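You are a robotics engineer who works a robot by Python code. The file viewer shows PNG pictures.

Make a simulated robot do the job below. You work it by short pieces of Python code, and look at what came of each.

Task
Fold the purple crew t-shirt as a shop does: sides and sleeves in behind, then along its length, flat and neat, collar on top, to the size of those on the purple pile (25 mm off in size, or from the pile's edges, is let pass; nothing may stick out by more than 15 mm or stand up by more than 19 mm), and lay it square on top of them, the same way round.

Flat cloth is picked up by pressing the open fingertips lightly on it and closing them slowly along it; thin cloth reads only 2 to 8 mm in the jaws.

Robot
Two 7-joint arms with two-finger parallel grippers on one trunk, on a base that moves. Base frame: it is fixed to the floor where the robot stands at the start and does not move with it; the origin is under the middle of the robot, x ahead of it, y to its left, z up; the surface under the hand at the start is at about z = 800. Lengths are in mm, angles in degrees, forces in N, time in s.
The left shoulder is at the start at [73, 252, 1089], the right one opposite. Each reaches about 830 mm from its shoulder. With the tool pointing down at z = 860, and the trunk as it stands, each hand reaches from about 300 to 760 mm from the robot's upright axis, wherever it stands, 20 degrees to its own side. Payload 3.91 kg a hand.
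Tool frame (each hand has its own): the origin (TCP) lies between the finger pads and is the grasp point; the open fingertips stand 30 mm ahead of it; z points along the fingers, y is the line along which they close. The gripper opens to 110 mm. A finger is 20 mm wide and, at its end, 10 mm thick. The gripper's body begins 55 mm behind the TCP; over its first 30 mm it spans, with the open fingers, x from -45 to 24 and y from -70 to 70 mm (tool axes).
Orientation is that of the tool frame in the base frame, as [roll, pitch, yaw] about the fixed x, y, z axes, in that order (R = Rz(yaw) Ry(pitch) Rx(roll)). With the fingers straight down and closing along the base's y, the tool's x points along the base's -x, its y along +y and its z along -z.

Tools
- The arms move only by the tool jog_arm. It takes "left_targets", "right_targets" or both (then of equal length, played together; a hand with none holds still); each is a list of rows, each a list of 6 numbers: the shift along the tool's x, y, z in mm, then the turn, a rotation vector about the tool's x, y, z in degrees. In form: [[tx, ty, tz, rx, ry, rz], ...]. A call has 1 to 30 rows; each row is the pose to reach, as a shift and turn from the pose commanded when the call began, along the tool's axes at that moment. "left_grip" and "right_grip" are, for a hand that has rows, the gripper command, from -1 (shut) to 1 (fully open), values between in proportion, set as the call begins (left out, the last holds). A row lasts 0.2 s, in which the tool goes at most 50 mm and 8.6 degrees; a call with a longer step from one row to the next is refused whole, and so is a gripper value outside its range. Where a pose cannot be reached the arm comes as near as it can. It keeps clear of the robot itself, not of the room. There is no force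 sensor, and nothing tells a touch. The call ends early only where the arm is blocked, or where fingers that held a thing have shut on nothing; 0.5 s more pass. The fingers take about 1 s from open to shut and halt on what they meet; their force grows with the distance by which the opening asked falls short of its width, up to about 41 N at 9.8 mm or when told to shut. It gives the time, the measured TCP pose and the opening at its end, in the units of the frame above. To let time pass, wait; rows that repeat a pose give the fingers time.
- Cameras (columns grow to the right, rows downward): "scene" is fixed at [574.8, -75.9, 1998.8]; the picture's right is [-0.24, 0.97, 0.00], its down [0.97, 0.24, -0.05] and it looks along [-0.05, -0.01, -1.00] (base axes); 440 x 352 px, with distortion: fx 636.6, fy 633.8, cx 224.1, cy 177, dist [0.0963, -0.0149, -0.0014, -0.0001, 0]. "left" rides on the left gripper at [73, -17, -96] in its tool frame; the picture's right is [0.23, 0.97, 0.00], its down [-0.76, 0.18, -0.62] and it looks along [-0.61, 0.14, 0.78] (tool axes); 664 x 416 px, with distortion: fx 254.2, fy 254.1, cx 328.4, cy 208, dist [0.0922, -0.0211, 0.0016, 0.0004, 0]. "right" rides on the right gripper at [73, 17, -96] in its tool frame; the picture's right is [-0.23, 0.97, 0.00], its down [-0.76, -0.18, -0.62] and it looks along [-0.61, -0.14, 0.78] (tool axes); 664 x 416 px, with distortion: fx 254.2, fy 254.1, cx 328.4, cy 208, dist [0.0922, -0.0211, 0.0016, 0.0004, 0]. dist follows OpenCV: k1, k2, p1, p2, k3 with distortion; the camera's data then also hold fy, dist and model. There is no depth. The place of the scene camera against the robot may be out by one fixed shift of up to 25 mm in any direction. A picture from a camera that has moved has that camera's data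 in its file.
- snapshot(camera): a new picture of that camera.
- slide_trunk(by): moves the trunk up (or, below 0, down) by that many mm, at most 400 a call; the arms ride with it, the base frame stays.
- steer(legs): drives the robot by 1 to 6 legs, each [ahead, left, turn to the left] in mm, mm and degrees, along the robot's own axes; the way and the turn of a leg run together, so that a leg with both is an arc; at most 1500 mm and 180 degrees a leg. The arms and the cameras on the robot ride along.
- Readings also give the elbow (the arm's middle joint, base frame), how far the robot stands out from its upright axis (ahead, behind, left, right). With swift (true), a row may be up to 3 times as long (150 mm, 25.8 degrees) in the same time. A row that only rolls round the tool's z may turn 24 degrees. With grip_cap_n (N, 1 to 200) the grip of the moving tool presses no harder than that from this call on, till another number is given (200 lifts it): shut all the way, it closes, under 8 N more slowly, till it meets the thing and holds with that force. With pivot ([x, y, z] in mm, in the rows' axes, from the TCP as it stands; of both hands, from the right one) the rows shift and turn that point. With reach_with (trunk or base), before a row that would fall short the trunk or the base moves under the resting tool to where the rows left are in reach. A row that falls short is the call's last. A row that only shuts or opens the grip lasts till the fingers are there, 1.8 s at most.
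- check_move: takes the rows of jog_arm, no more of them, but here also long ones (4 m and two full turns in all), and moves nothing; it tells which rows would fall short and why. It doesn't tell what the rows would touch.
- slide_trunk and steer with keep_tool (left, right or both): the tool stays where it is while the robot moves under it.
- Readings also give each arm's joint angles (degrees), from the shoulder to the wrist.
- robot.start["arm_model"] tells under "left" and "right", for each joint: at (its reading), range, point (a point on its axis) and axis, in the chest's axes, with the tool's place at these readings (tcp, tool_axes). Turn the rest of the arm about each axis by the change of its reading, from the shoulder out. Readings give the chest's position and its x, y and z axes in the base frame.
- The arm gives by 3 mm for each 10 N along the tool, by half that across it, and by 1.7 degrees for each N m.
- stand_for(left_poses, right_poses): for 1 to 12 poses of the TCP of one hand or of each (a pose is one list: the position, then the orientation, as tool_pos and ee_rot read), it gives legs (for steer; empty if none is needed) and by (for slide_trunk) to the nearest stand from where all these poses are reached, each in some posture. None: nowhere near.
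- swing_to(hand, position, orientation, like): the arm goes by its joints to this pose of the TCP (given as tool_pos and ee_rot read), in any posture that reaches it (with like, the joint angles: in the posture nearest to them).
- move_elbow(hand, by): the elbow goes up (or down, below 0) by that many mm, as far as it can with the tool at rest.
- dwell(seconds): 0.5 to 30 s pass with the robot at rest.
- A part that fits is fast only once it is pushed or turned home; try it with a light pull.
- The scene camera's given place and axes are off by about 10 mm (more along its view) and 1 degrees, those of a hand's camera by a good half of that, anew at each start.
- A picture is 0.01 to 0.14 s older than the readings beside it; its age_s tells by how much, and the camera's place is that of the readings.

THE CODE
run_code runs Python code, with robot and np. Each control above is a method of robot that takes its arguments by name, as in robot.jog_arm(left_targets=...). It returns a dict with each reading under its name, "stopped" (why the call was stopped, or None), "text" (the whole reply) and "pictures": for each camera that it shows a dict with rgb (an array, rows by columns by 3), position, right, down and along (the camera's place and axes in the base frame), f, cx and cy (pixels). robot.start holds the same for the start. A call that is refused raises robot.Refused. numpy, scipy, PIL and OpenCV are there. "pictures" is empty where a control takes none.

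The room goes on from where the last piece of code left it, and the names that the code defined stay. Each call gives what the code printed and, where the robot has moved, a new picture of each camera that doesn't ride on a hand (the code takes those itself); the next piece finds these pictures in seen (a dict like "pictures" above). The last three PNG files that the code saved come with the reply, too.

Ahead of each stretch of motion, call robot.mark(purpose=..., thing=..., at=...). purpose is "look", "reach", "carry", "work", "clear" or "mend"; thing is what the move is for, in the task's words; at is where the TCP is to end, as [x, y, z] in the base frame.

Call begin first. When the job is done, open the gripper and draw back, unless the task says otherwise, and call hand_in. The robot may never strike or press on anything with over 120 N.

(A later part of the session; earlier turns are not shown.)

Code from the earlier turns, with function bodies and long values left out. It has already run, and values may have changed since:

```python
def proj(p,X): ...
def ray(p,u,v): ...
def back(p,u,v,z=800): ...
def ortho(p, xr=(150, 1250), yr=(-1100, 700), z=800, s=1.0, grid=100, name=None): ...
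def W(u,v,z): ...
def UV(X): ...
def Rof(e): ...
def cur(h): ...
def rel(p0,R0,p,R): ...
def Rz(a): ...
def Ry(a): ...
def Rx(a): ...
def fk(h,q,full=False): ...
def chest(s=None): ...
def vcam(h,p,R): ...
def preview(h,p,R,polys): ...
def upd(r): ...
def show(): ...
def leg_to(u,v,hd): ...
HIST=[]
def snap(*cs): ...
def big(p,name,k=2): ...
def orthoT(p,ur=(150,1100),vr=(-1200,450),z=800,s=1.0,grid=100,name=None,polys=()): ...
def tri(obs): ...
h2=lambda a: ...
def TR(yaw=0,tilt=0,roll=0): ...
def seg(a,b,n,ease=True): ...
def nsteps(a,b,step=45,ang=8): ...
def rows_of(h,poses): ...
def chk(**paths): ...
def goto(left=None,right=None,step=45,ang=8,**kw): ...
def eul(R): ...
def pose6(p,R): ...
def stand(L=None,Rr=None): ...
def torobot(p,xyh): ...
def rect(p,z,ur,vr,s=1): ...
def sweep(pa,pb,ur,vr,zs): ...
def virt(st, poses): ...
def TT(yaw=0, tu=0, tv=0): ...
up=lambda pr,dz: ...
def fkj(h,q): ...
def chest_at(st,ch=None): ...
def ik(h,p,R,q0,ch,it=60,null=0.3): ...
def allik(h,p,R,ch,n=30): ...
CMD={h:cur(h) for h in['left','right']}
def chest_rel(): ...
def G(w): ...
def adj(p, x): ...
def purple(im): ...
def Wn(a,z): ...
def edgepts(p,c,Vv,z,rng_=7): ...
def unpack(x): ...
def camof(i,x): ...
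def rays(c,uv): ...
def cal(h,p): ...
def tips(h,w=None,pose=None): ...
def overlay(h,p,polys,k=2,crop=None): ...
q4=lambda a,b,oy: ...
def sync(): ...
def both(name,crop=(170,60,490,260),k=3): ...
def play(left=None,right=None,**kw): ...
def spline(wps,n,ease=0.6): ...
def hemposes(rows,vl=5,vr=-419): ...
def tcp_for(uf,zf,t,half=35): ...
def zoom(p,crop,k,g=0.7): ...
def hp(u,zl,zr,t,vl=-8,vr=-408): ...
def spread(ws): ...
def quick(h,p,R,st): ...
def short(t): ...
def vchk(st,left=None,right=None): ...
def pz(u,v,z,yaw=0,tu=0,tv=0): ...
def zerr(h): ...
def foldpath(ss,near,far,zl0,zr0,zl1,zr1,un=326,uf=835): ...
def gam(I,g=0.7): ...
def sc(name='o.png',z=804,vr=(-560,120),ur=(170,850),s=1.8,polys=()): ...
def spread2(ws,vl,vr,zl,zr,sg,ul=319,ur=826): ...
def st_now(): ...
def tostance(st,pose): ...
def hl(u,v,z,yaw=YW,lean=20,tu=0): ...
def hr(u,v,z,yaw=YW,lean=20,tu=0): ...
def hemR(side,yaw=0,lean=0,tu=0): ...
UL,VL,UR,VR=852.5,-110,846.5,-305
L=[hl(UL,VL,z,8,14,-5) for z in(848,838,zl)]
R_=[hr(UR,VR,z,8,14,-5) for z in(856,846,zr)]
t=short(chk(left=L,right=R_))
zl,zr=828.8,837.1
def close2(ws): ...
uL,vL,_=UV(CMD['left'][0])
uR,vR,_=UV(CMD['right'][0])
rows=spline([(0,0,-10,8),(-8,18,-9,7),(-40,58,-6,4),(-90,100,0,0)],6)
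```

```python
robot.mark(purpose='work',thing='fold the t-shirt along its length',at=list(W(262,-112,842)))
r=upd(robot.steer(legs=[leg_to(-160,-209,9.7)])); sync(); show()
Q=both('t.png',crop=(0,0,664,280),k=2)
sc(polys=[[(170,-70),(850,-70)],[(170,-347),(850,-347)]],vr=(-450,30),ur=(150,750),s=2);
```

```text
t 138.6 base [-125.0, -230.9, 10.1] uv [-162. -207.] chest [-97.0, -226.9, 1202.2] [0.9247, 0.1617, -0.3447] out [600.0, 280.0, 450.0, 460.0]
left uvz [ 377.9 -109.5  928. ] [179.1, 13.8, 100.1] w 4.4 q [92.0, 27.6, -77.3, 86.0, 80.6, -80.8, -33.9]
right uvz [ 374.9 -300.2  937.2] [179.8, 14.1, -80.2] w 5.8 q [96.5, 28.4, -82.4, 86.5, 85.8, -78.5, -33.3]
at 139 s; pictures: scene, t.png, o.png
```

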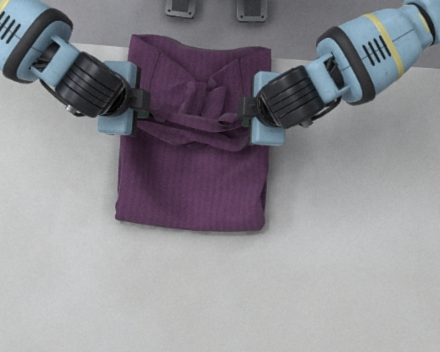

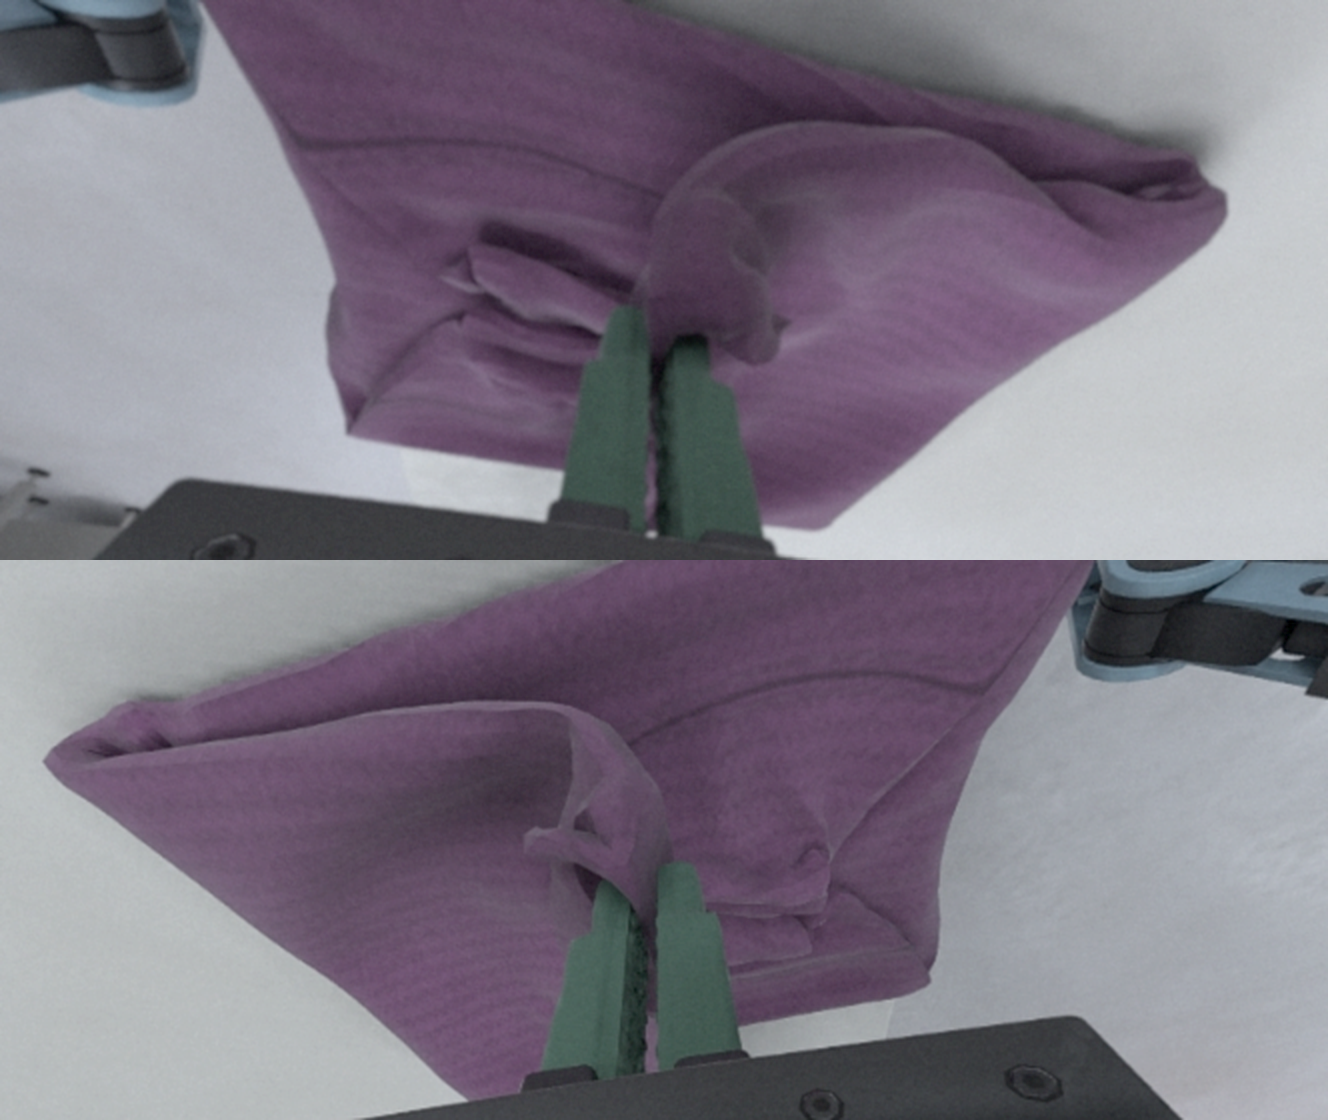

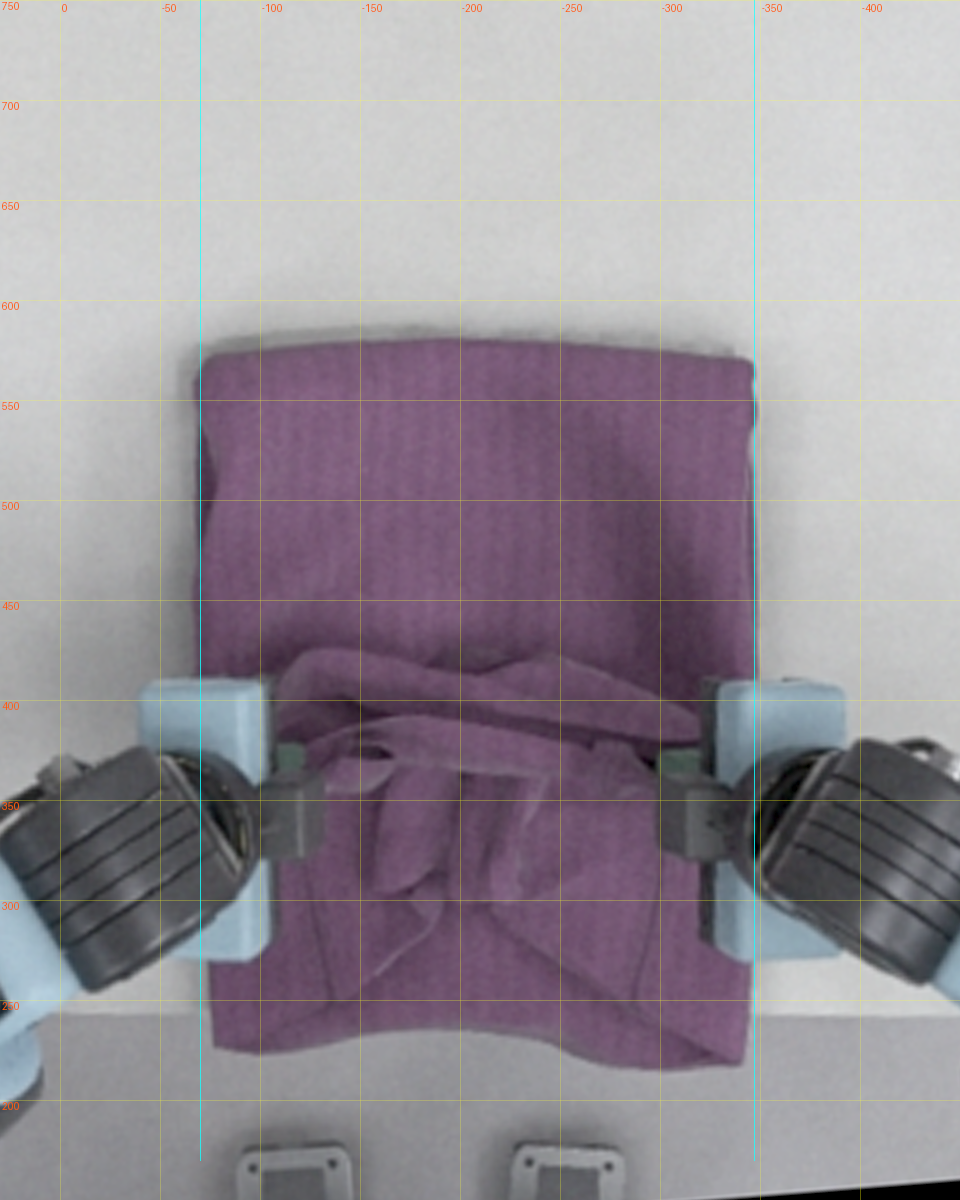

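```python
rows=spline([(0,0),(-55,-40),(-95,-70),(-112,-84)],7)
r=play(left=[hl(378+a,-110,928+b,0,14,0) for a,b in rows],right=[hr(375+a*116/112,-303,937+b,0,14,0) for a,b in rows])
Q=both('t.png',crop=(0,0,664,280),k=2)
sc(polys=[[(170,-70),(850,-70)],[(170,-347),(850,-347)]],vr=(-450,30),ur=(150,650),s=2.2,z=810);
```

```text
left at [ 265.9 -110.2  844. ] err [-0.1 -0.2  0. ] 0.2 w 4.8
right at [ 258.8 -302.7  852.9] err [-0.2  0.3 -0.1] 0.2 w 5.8
at 141 s; pictures: scene, t.png, o.png
```

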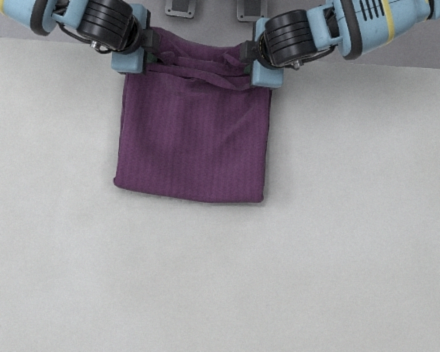

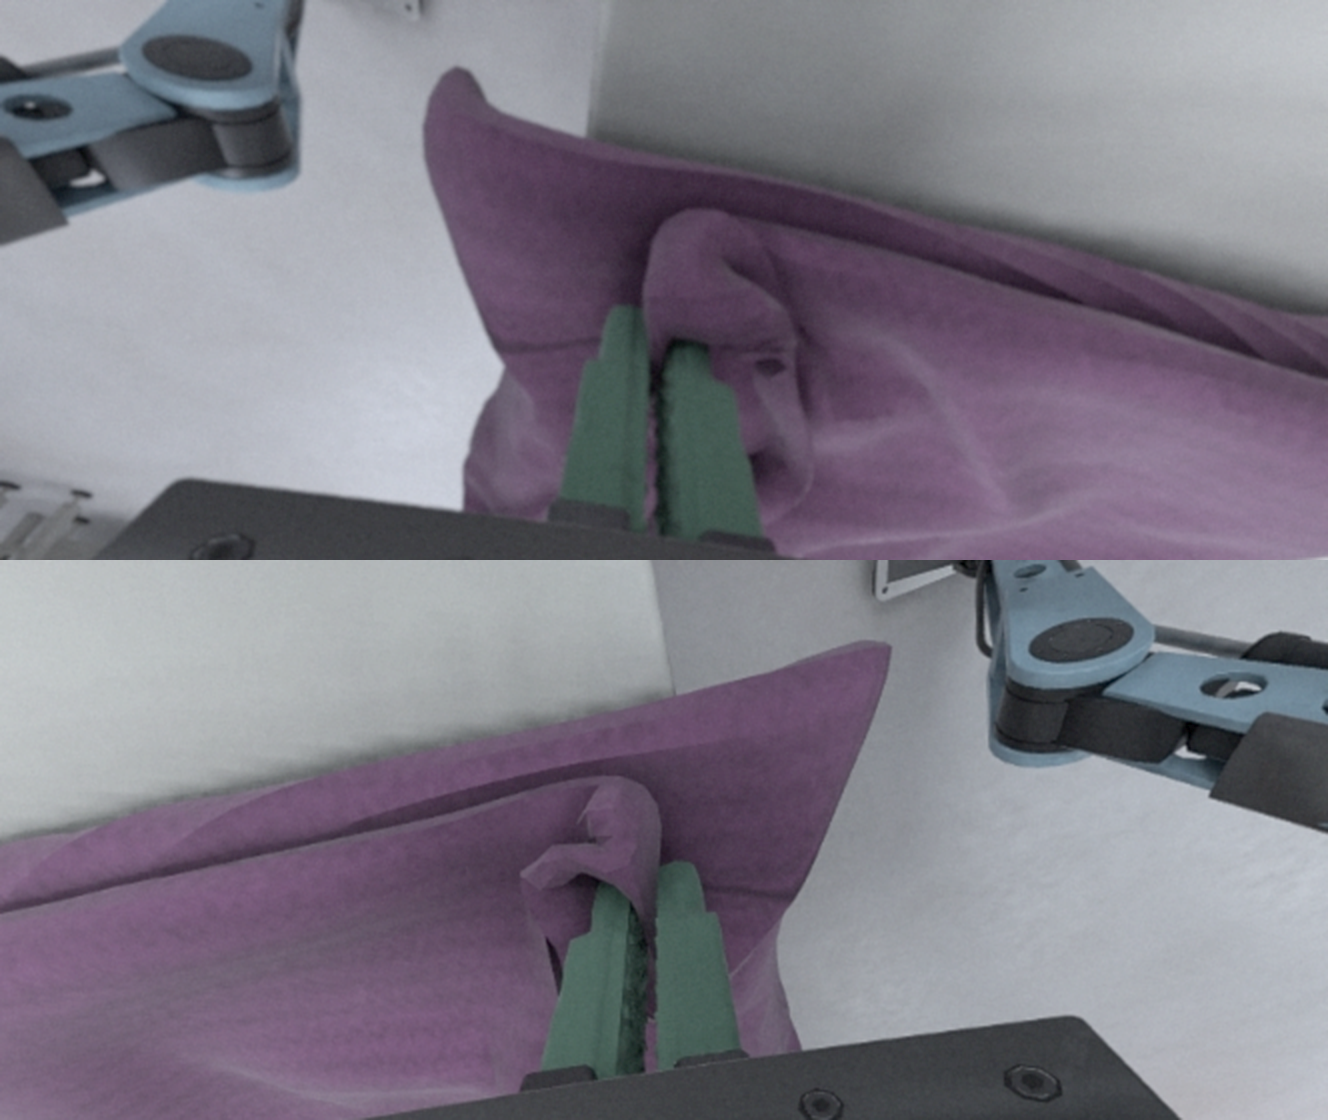

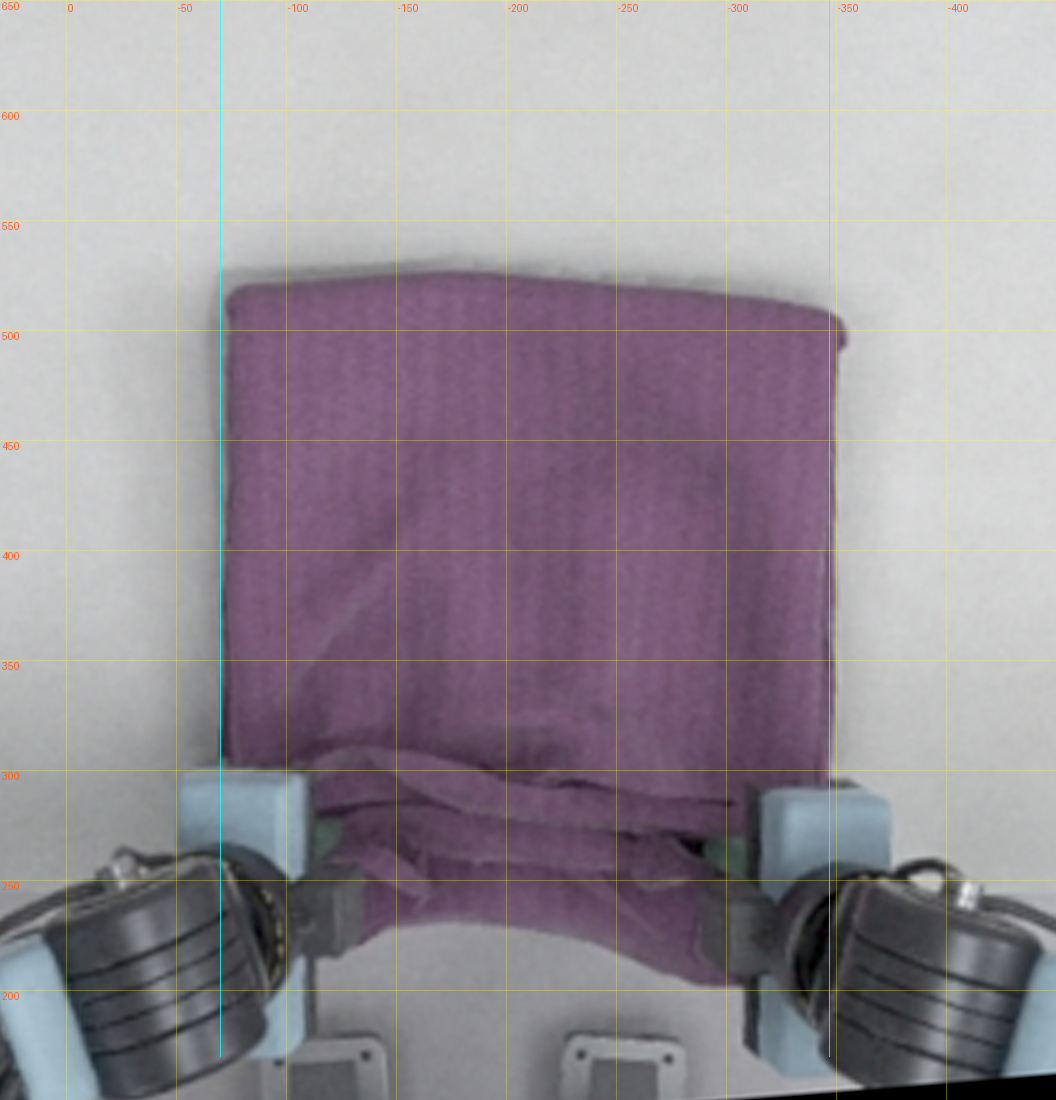

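```python
a=orthoT(cal('left',Q['left']),z=805,vr=(-200,-40),ur=(170,340),s=4,grid=20); b=orthoT(cal('right',Q['right']),z=813,vr=(-380,-220),ur=(170,340),s=4,grid=20)
gam(np.hstack([a,b])).save('o.png')
Ls=[p for c,t,p in HIST if c=='left']; Rs=[p for c,t,p in HIST if c=='right']
a=orthoT(cal('left',Ls[-2]),z=805,vr=(-200,-40),ur=(170,340),s=4,grid=20); b=orthoT(cal('right',Rs[-2]),z=813,vr=(-380,-220),ur=(170,340),s=4,grid=20)
gam(np.hstack([a,b])).save('o2.png')
```

```text
at 141 s; pictures: o.png, o2.png
```

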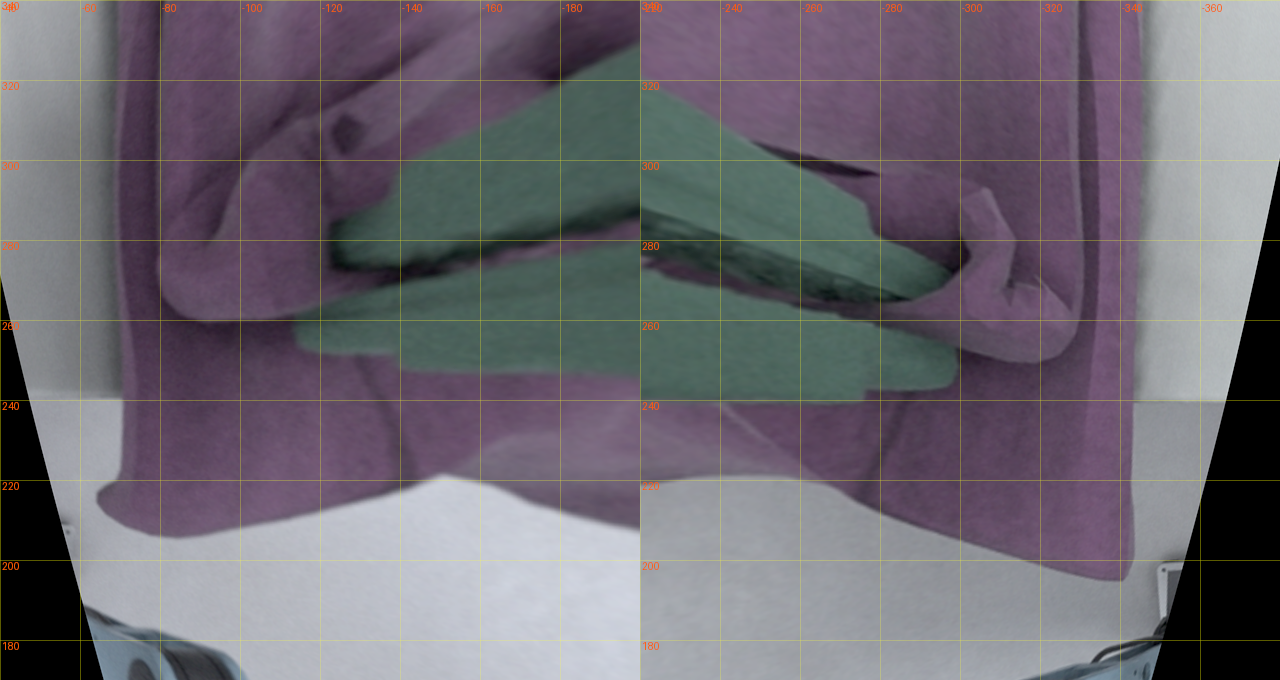

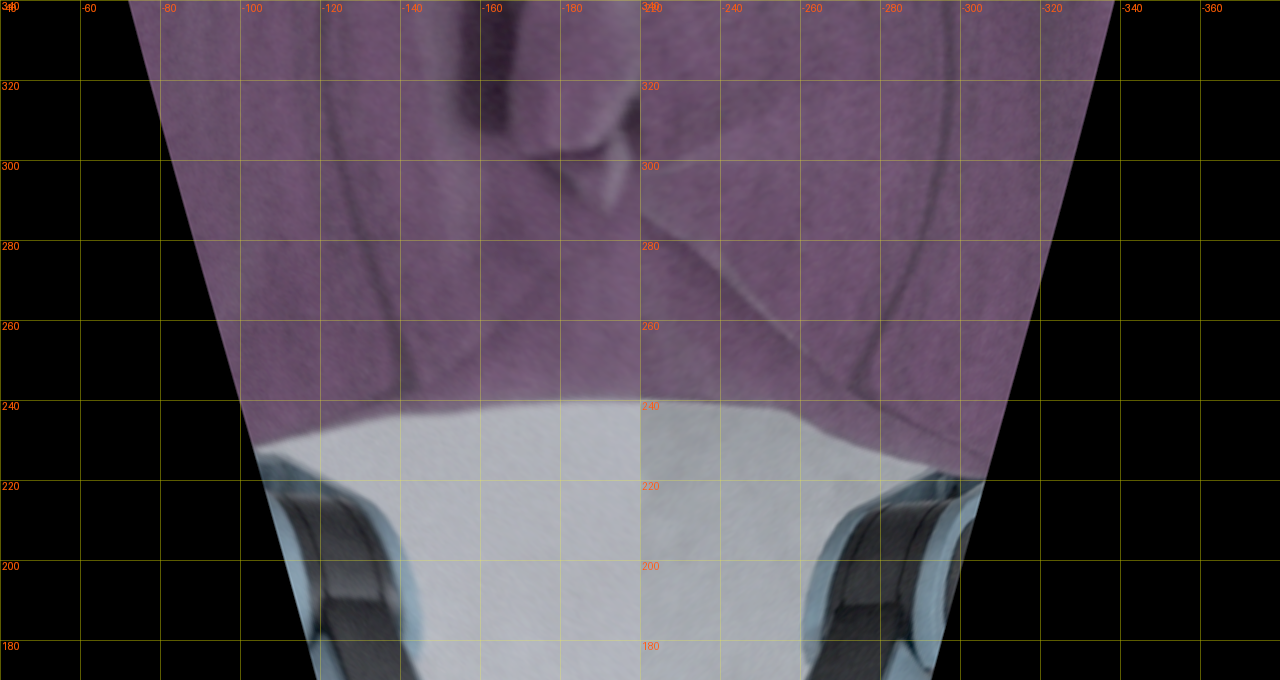

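```python
r=play(left=[hl(260,-109,843,0,12,0),hl(255,-108,841,0,10,0)],right=[hr(257,-304,852,0,12,0),hr(255,-305,850,0,10,0)])
robot.mark(purpose='clear',thing='hem of the t-shirt',at=list(W(255,-108,880)))
r=play(left=[hl(248,-108,841,0,10,0),hl(243,-108,841,0,10,0)],right=[hr(248,-305,850,0,10,0),hr(243,-305,850,0,10,0)],left_grip=G(30),right_grip=G(30))
robot.mark(purpose='work',thing='smooth the hem of the t-shirt',at=list(W(330,-112,840)))
rows=spline([(243,0,10),(243,25,8),(270,48,4),(320,48,0)],6)
r=play(left=[hl(u,-110,841+z,0,l,0) for u,z,l in rows],right=[hr(u,-305,850+z,0,l,0) for u,z,l in rows])
Q=both('t.png',crop=(0,0,664,280),k=2)
sc(polys=[[(170,-70),(850,-70)],[(170,-347),(850,-347)]],vr=(-450,30),ur=(150,650),s=2.2,z=815);
a=orthoT(cal('left',Q['left']),z=815,vr=(-200,-40),ur=(170,370),s=4,grid=20); b=orthoT(cal('right',Q['right']),z=823,vr=(-380,-220),ur=(170,370),s=4,grid=20)
gam(np.hstack([a,b])).save('o2.png')
```

```text
left at [ 255.5 -107.6  841.8] err [0.5 0.4 0.8] 0.2 w 4.8
right at [ 254.7 -305.3  850.5] err [-0.3 -0.3  0.5] 0.4 w 5.8
left at [ 243.2 -107.6  840.8] err [ 0.2  0.4 -0.2] 0.2 w 29.6
right at [ 242.6 -304.9  849.7] err [-0.4  0.1 -0.3] 0.4 w 29.6
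left at [ 320.3 -109.3  888.8] err [ 0.3  0.7 -0.2] 0.2 w 29.6
right at [ 320.1 -305.1  897.7] err [ 0.1 -0.1 -0.3] 0.3 w 29.6
at 145 s; pictures: scene, t.png, o.png, o2.png
```

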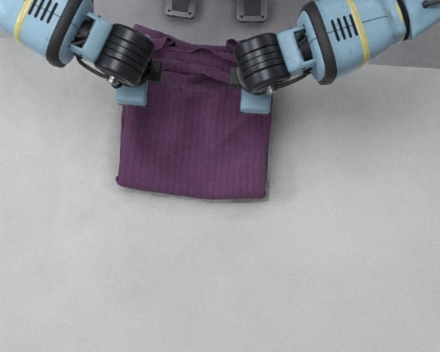

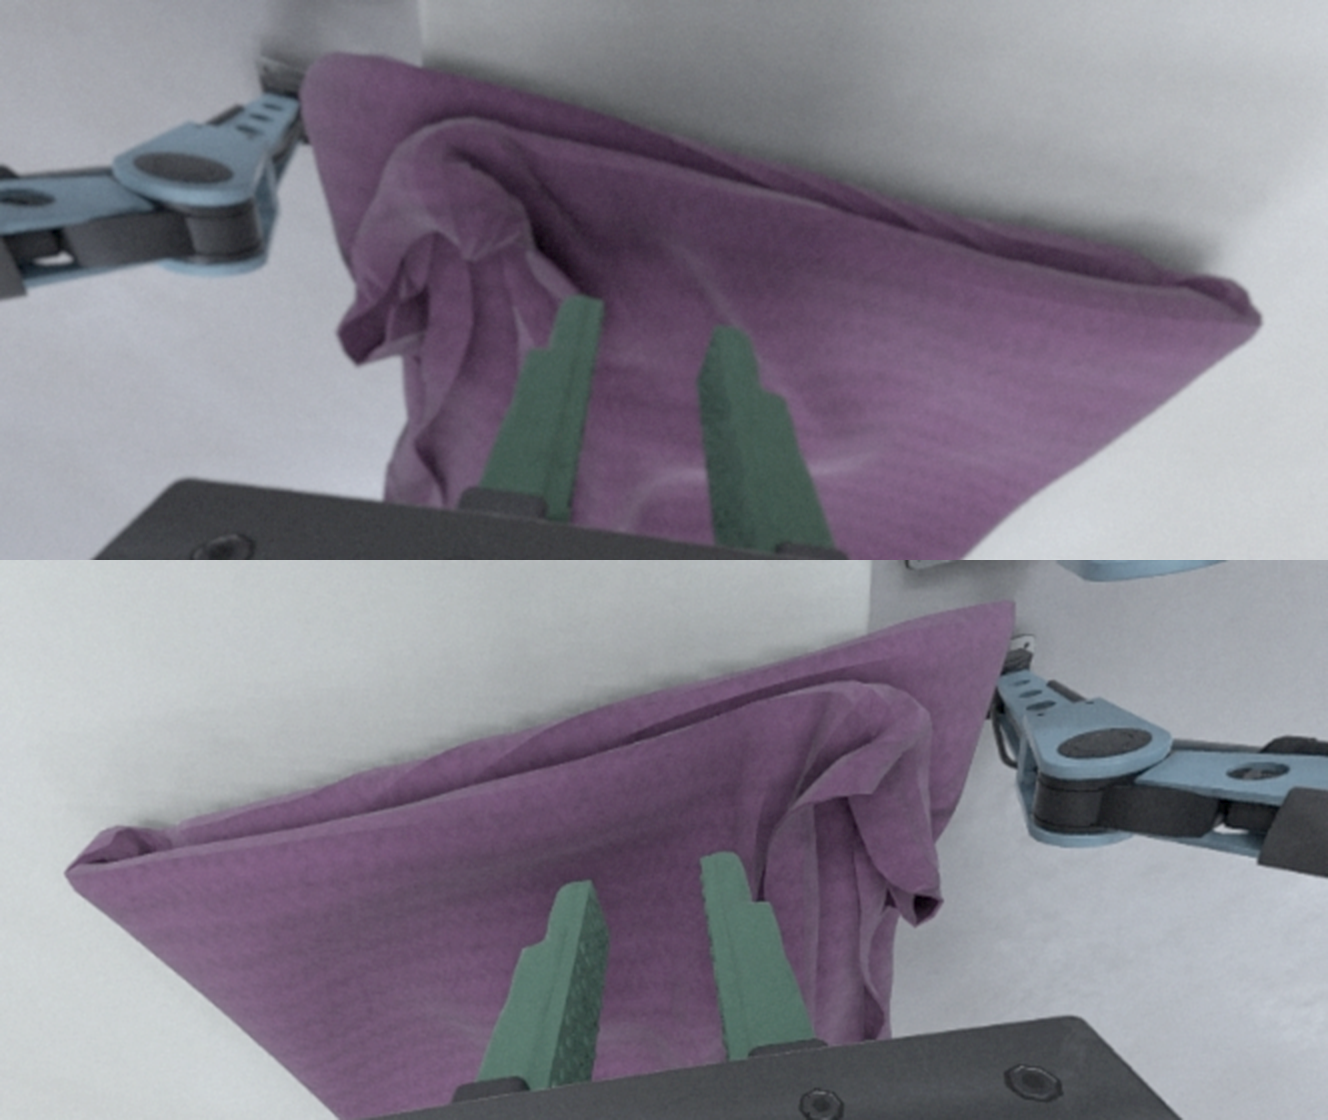

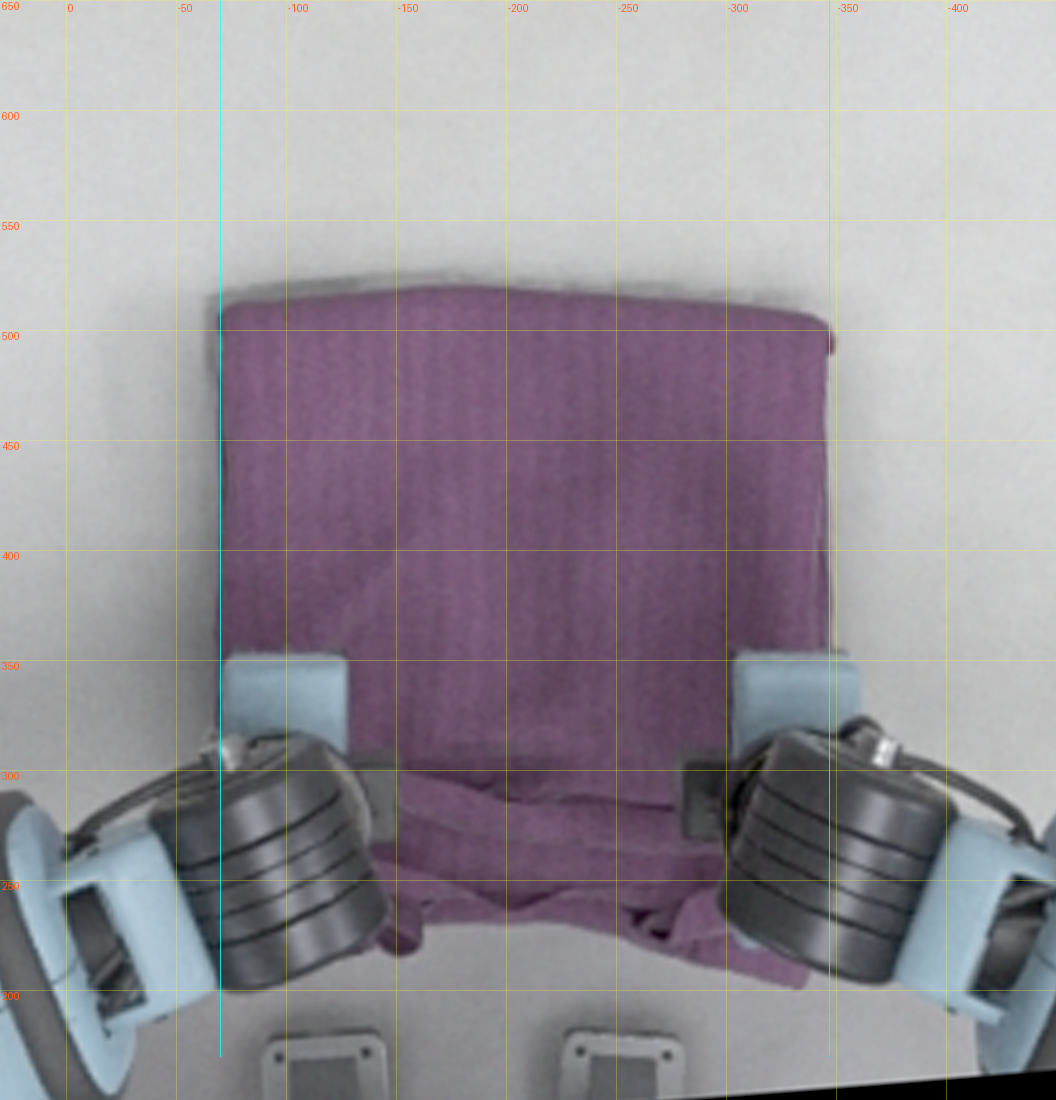

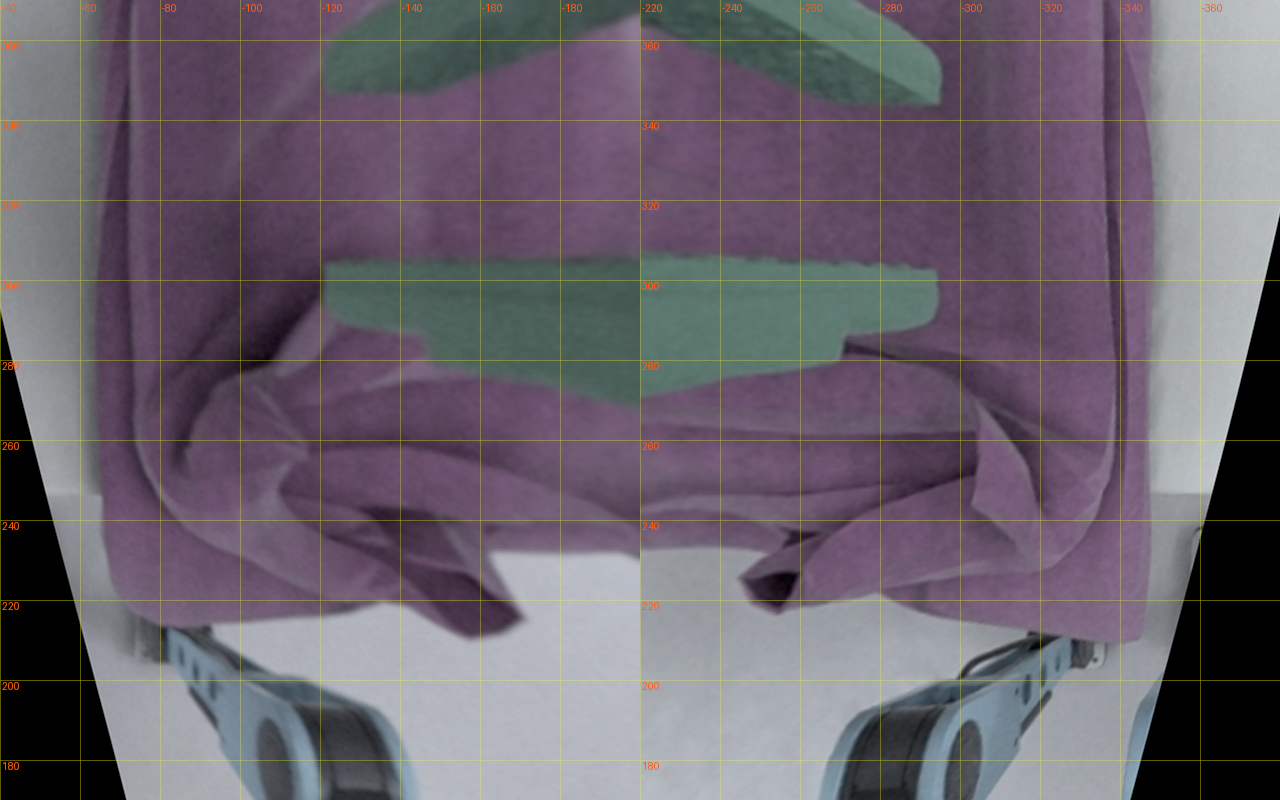

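```python
zs_=[878,862,848,839,834.5]
r=play(left=[hl(320,-108,z,0,0,-1.5) for z in zs_],right=[hr(316,-307,z+8.5,0,0,-1.5) for z in zs_],left_grip=G(12),right_grip=G(12))
Q=both('t.png',crop=(130,0,530,240),k=3)
```

```text
left at [ 320.1 -108.2  836.4] err [ 0.1 -0.2  1.9] 0.3 w 11.6
right at [ 315.7 -307.3  845.5] err [-0.3 -0.3  2.5] 0.2 w 11.6
at 146 s; pictures: scene, t.png
```

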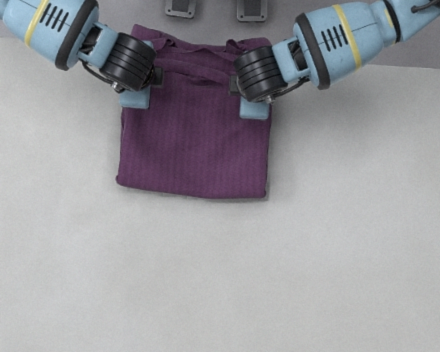

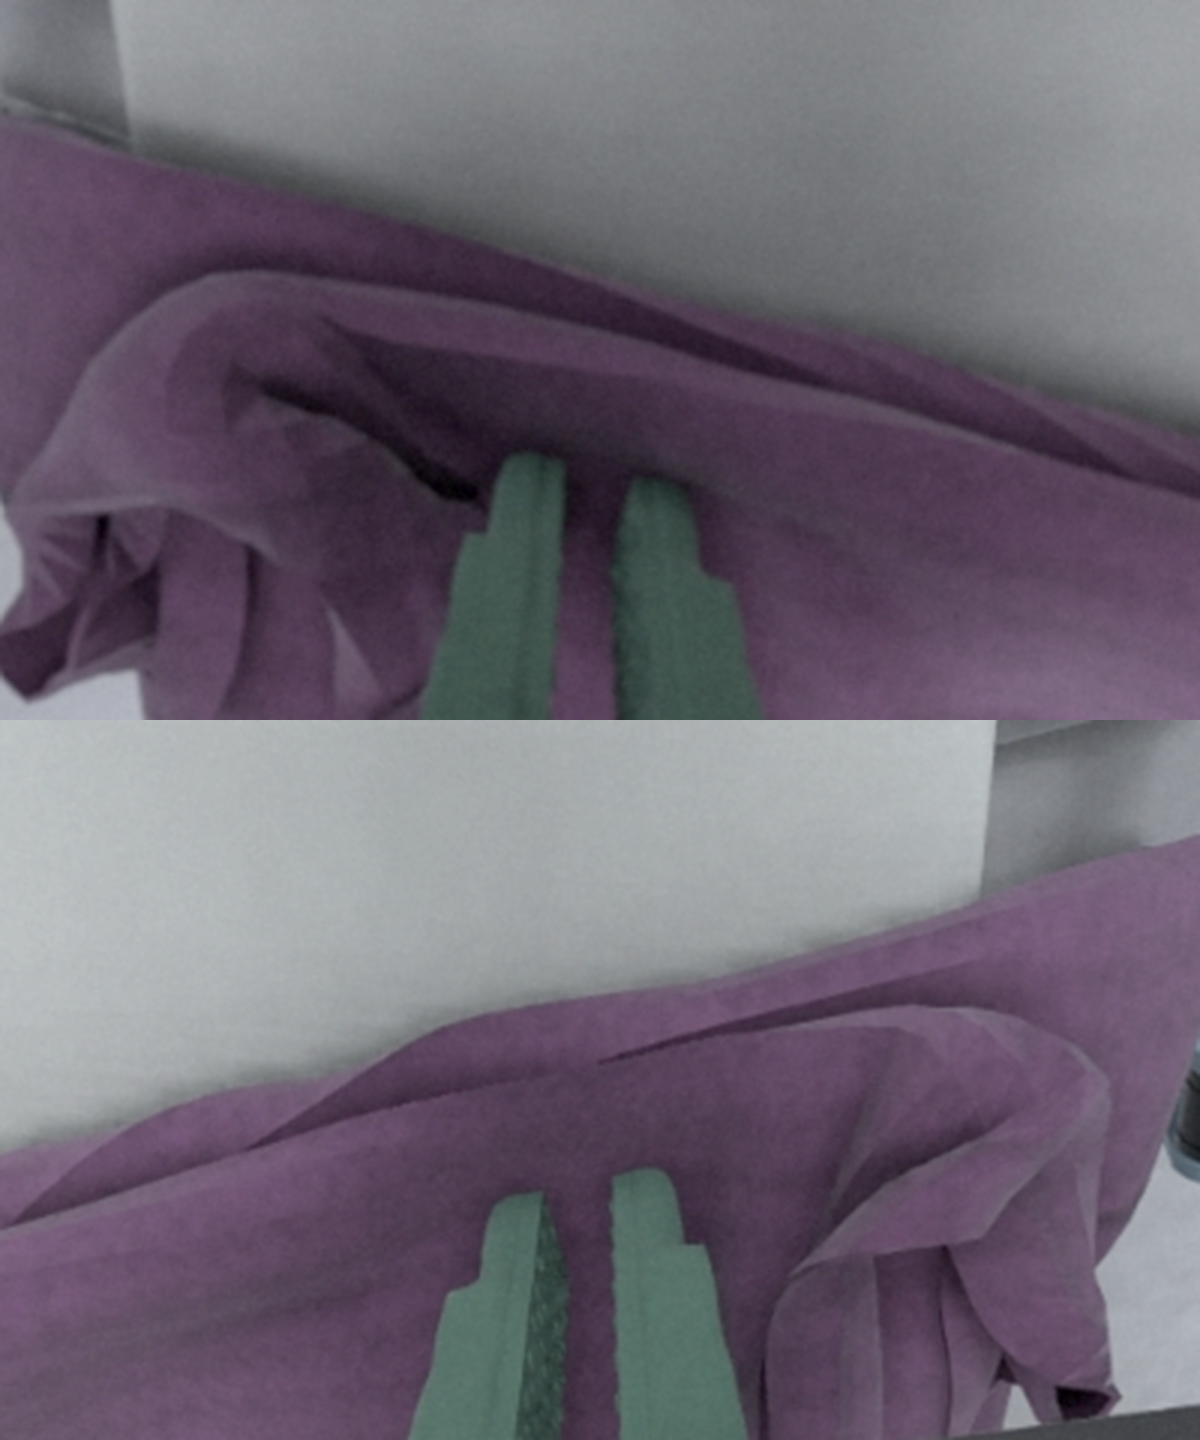

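```python
def spread3(ws):
    for w in ws:
        d=(w-12)/2; dz=d*0.026
        r=play(left=[hl(320-d,-108,833.5+dz,0,0,-1.5)],right=[hr(316-d,-307,842.5+dz,0,0,-1.5)],left_grip=G(w),right_grip=G(w))
spread3([30,50])
Q=both('t.png',crop=(60,0,600,240),k=2)
```

```text
left at [ 312.3 -108.3  836.2] err [ 1.3 -0.3  2.5] 0.5 w 29.2
right at [ 307.9 -306.7  845.4] err [0.9 0.3 2.7] 0.5 w 28.9
left at [ 302.3 -108.3  836.6] err [ 1.3 -0.3  2.6] 0.2 w 50.0
right at [ 298.3 -306.7  845.6] err [1.3 0.3 2.6] 0.5 w 49.6
at 148 s; pictures: scene, t.png
```

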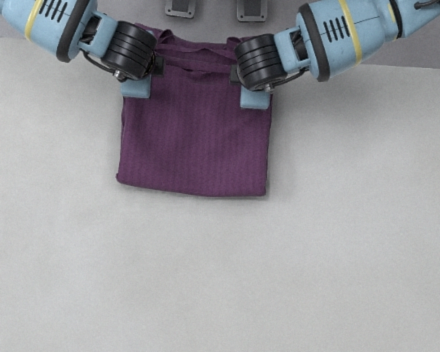

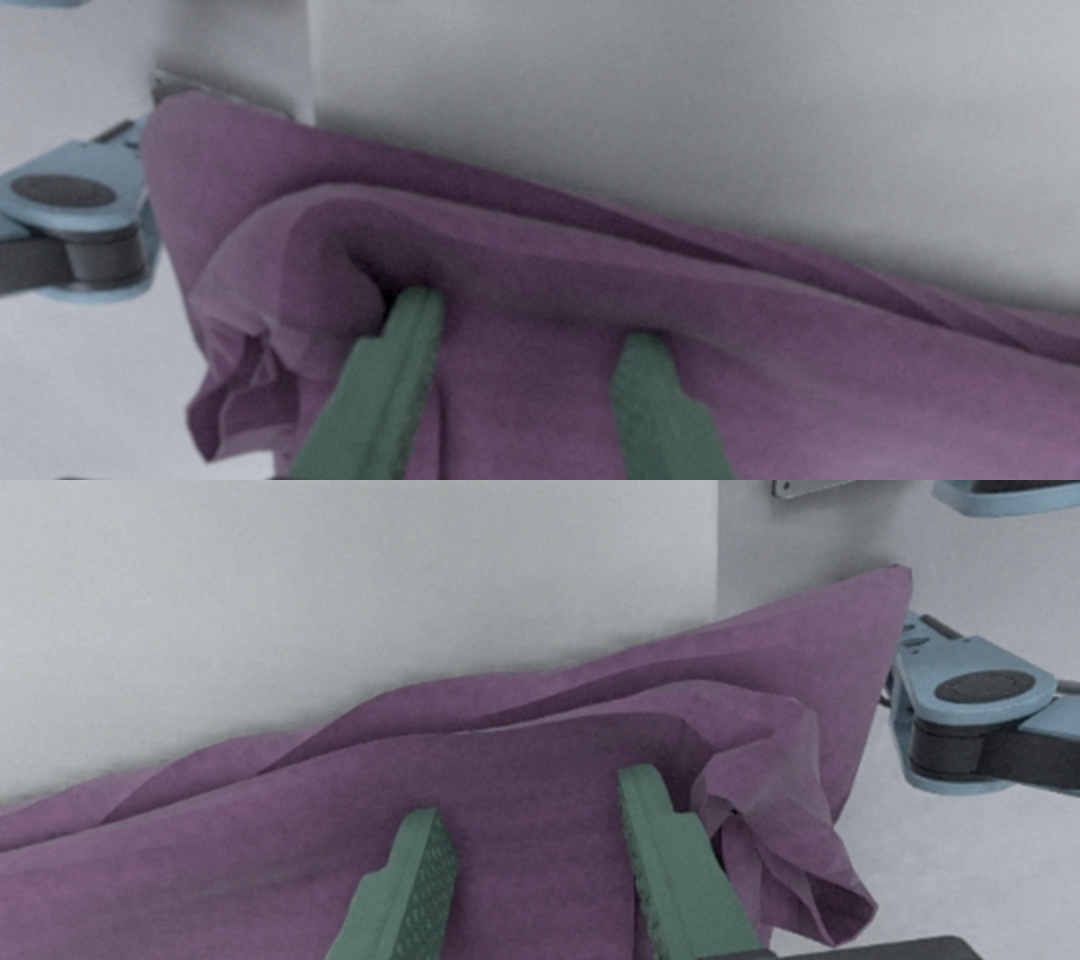

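```python
show()
snap('left','right','scene')
both('b.png')
sc()
```

```text
t 147.6 base [-125.2, -231.0, 10.1] uv [-162. -207.] chest [-97.5, -227.0, 1203.0] [0.9254, 0.1618, -0.3428] out [520.0, 280.0, 430.0, 440.0]
left uvz [ 302.3 -108.3  836.6] [-178.6, 0.0, 99.5] w 50.0 q [85.7, 25.9, -86.7, 93.9, 69.0, -84.6, -22.0]
right uvz [ 298.3 -306.7  845.6] [178.9, 0.3, -80.3] w 49.6 q [90.2, 27.3, -91.7, 96.5, 72.3, -81.6, -19.2]
at 148 s; pictures: b.png, o.png
```

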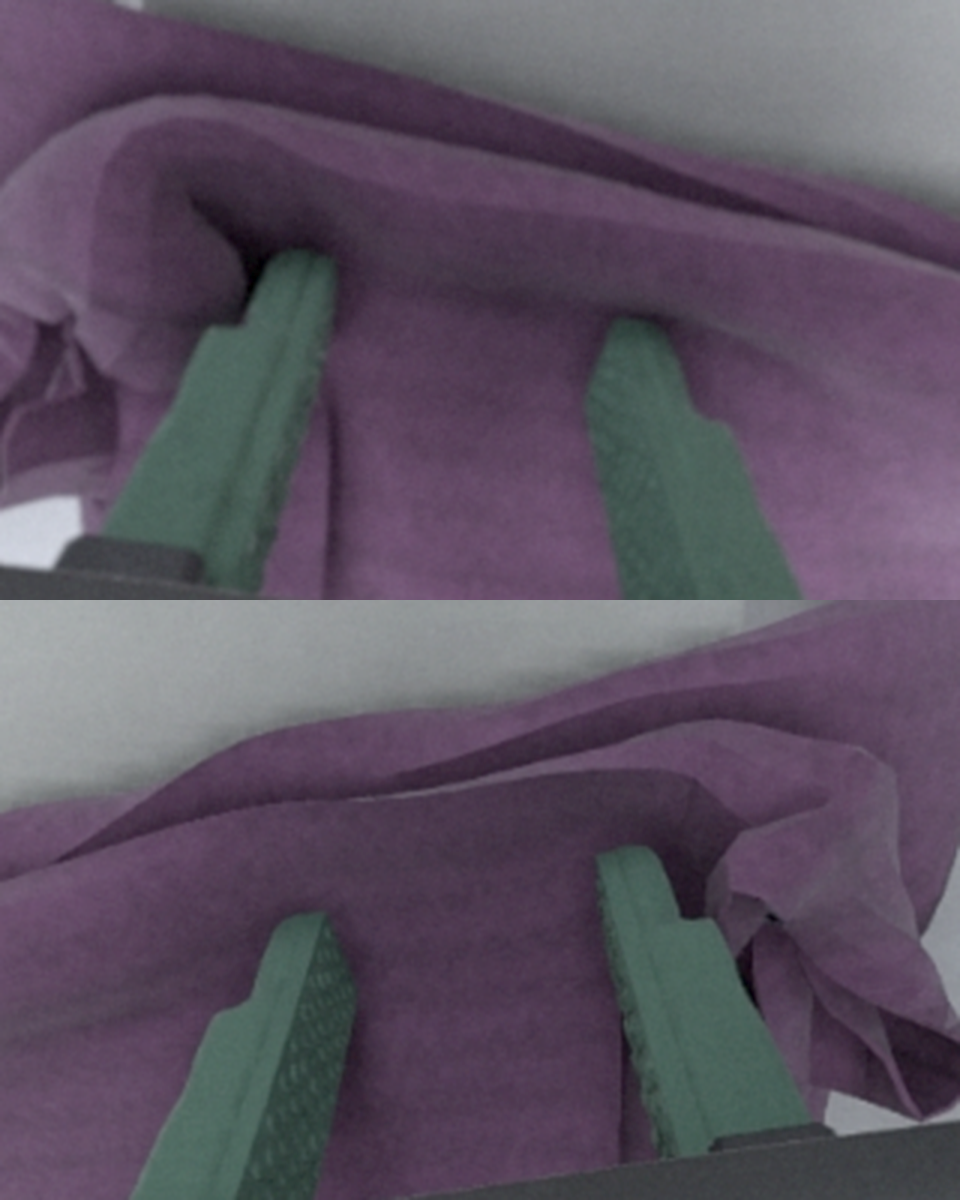

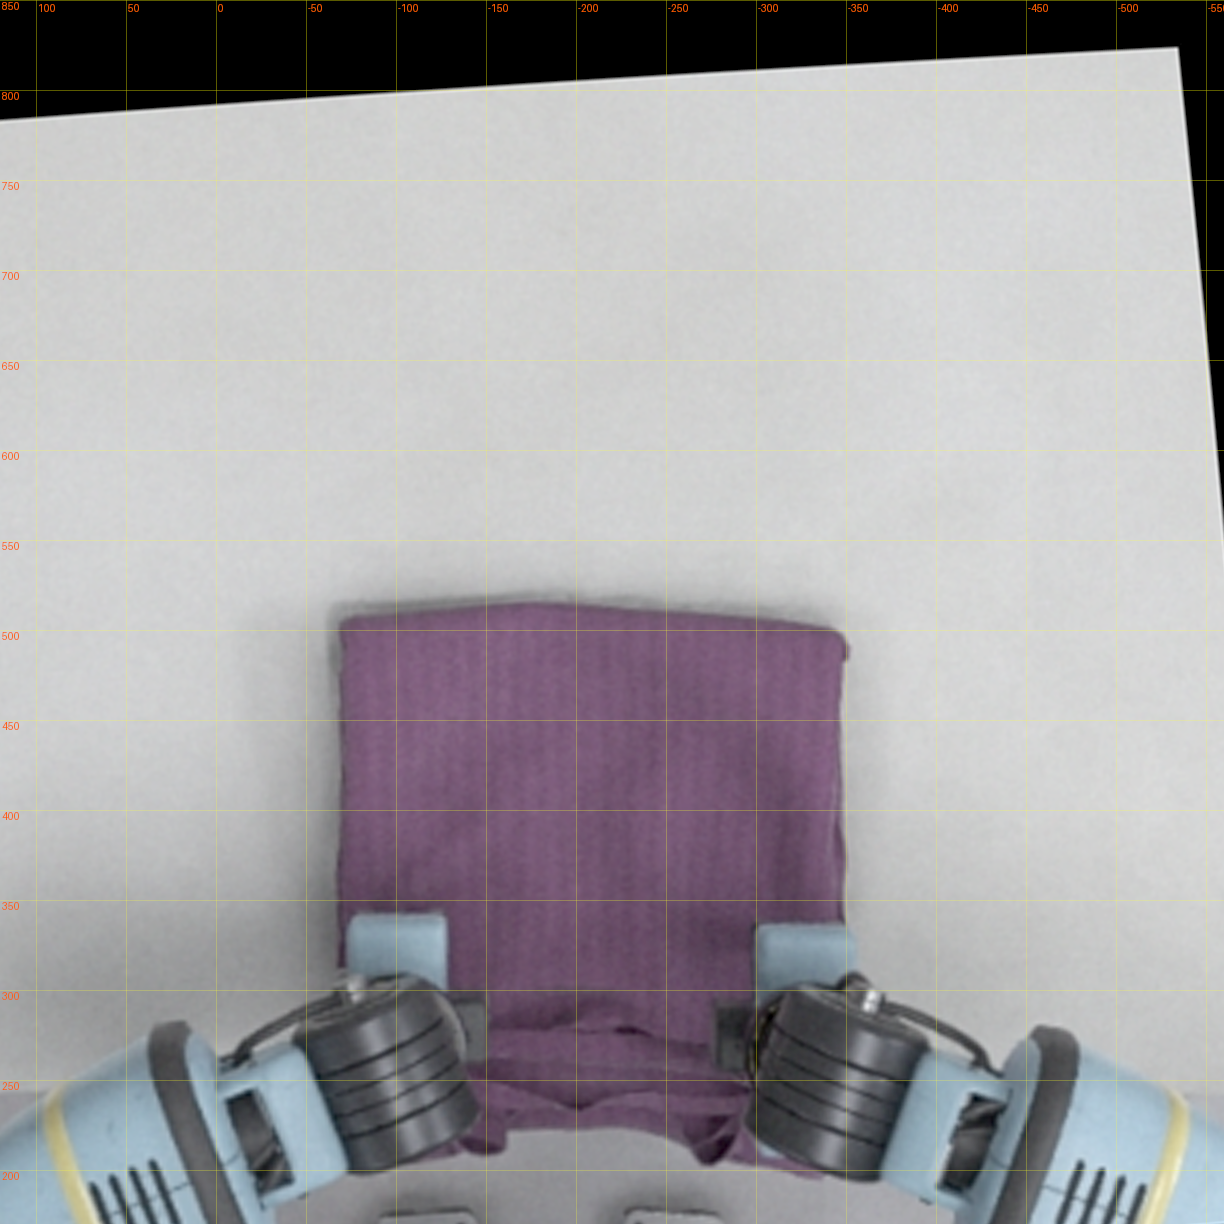

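```python
robot.mark(purpose='mend',thing='hem of the purple t-shirt',at=[float(x) for x in W(276,-108,835)])
spread3([70,90])
both('b.png',crop=(120,20,560,300),k=2)
sc(ur=(150,600),vr=(-450,30),s=2.2)
```

```text
left at [ 292.1 -108.2  836.9] err [ 1.1 -0.2  2.6] 0.5 w 70.0
right at [ 287.2 -306.1  845.6] err [0.2 0.9 2.3] 0.4 w 69.7
left at [ 282.6 -108.3  836.9] err [ 1.6 -0.3  2.4] 0.5 w 89.8
right at [ 277.8 -306.5  845.7] err [0.8 0.5 2.2] 0.5 w 89.8
at 150 s; pictures: scene, b.png, o.png
```

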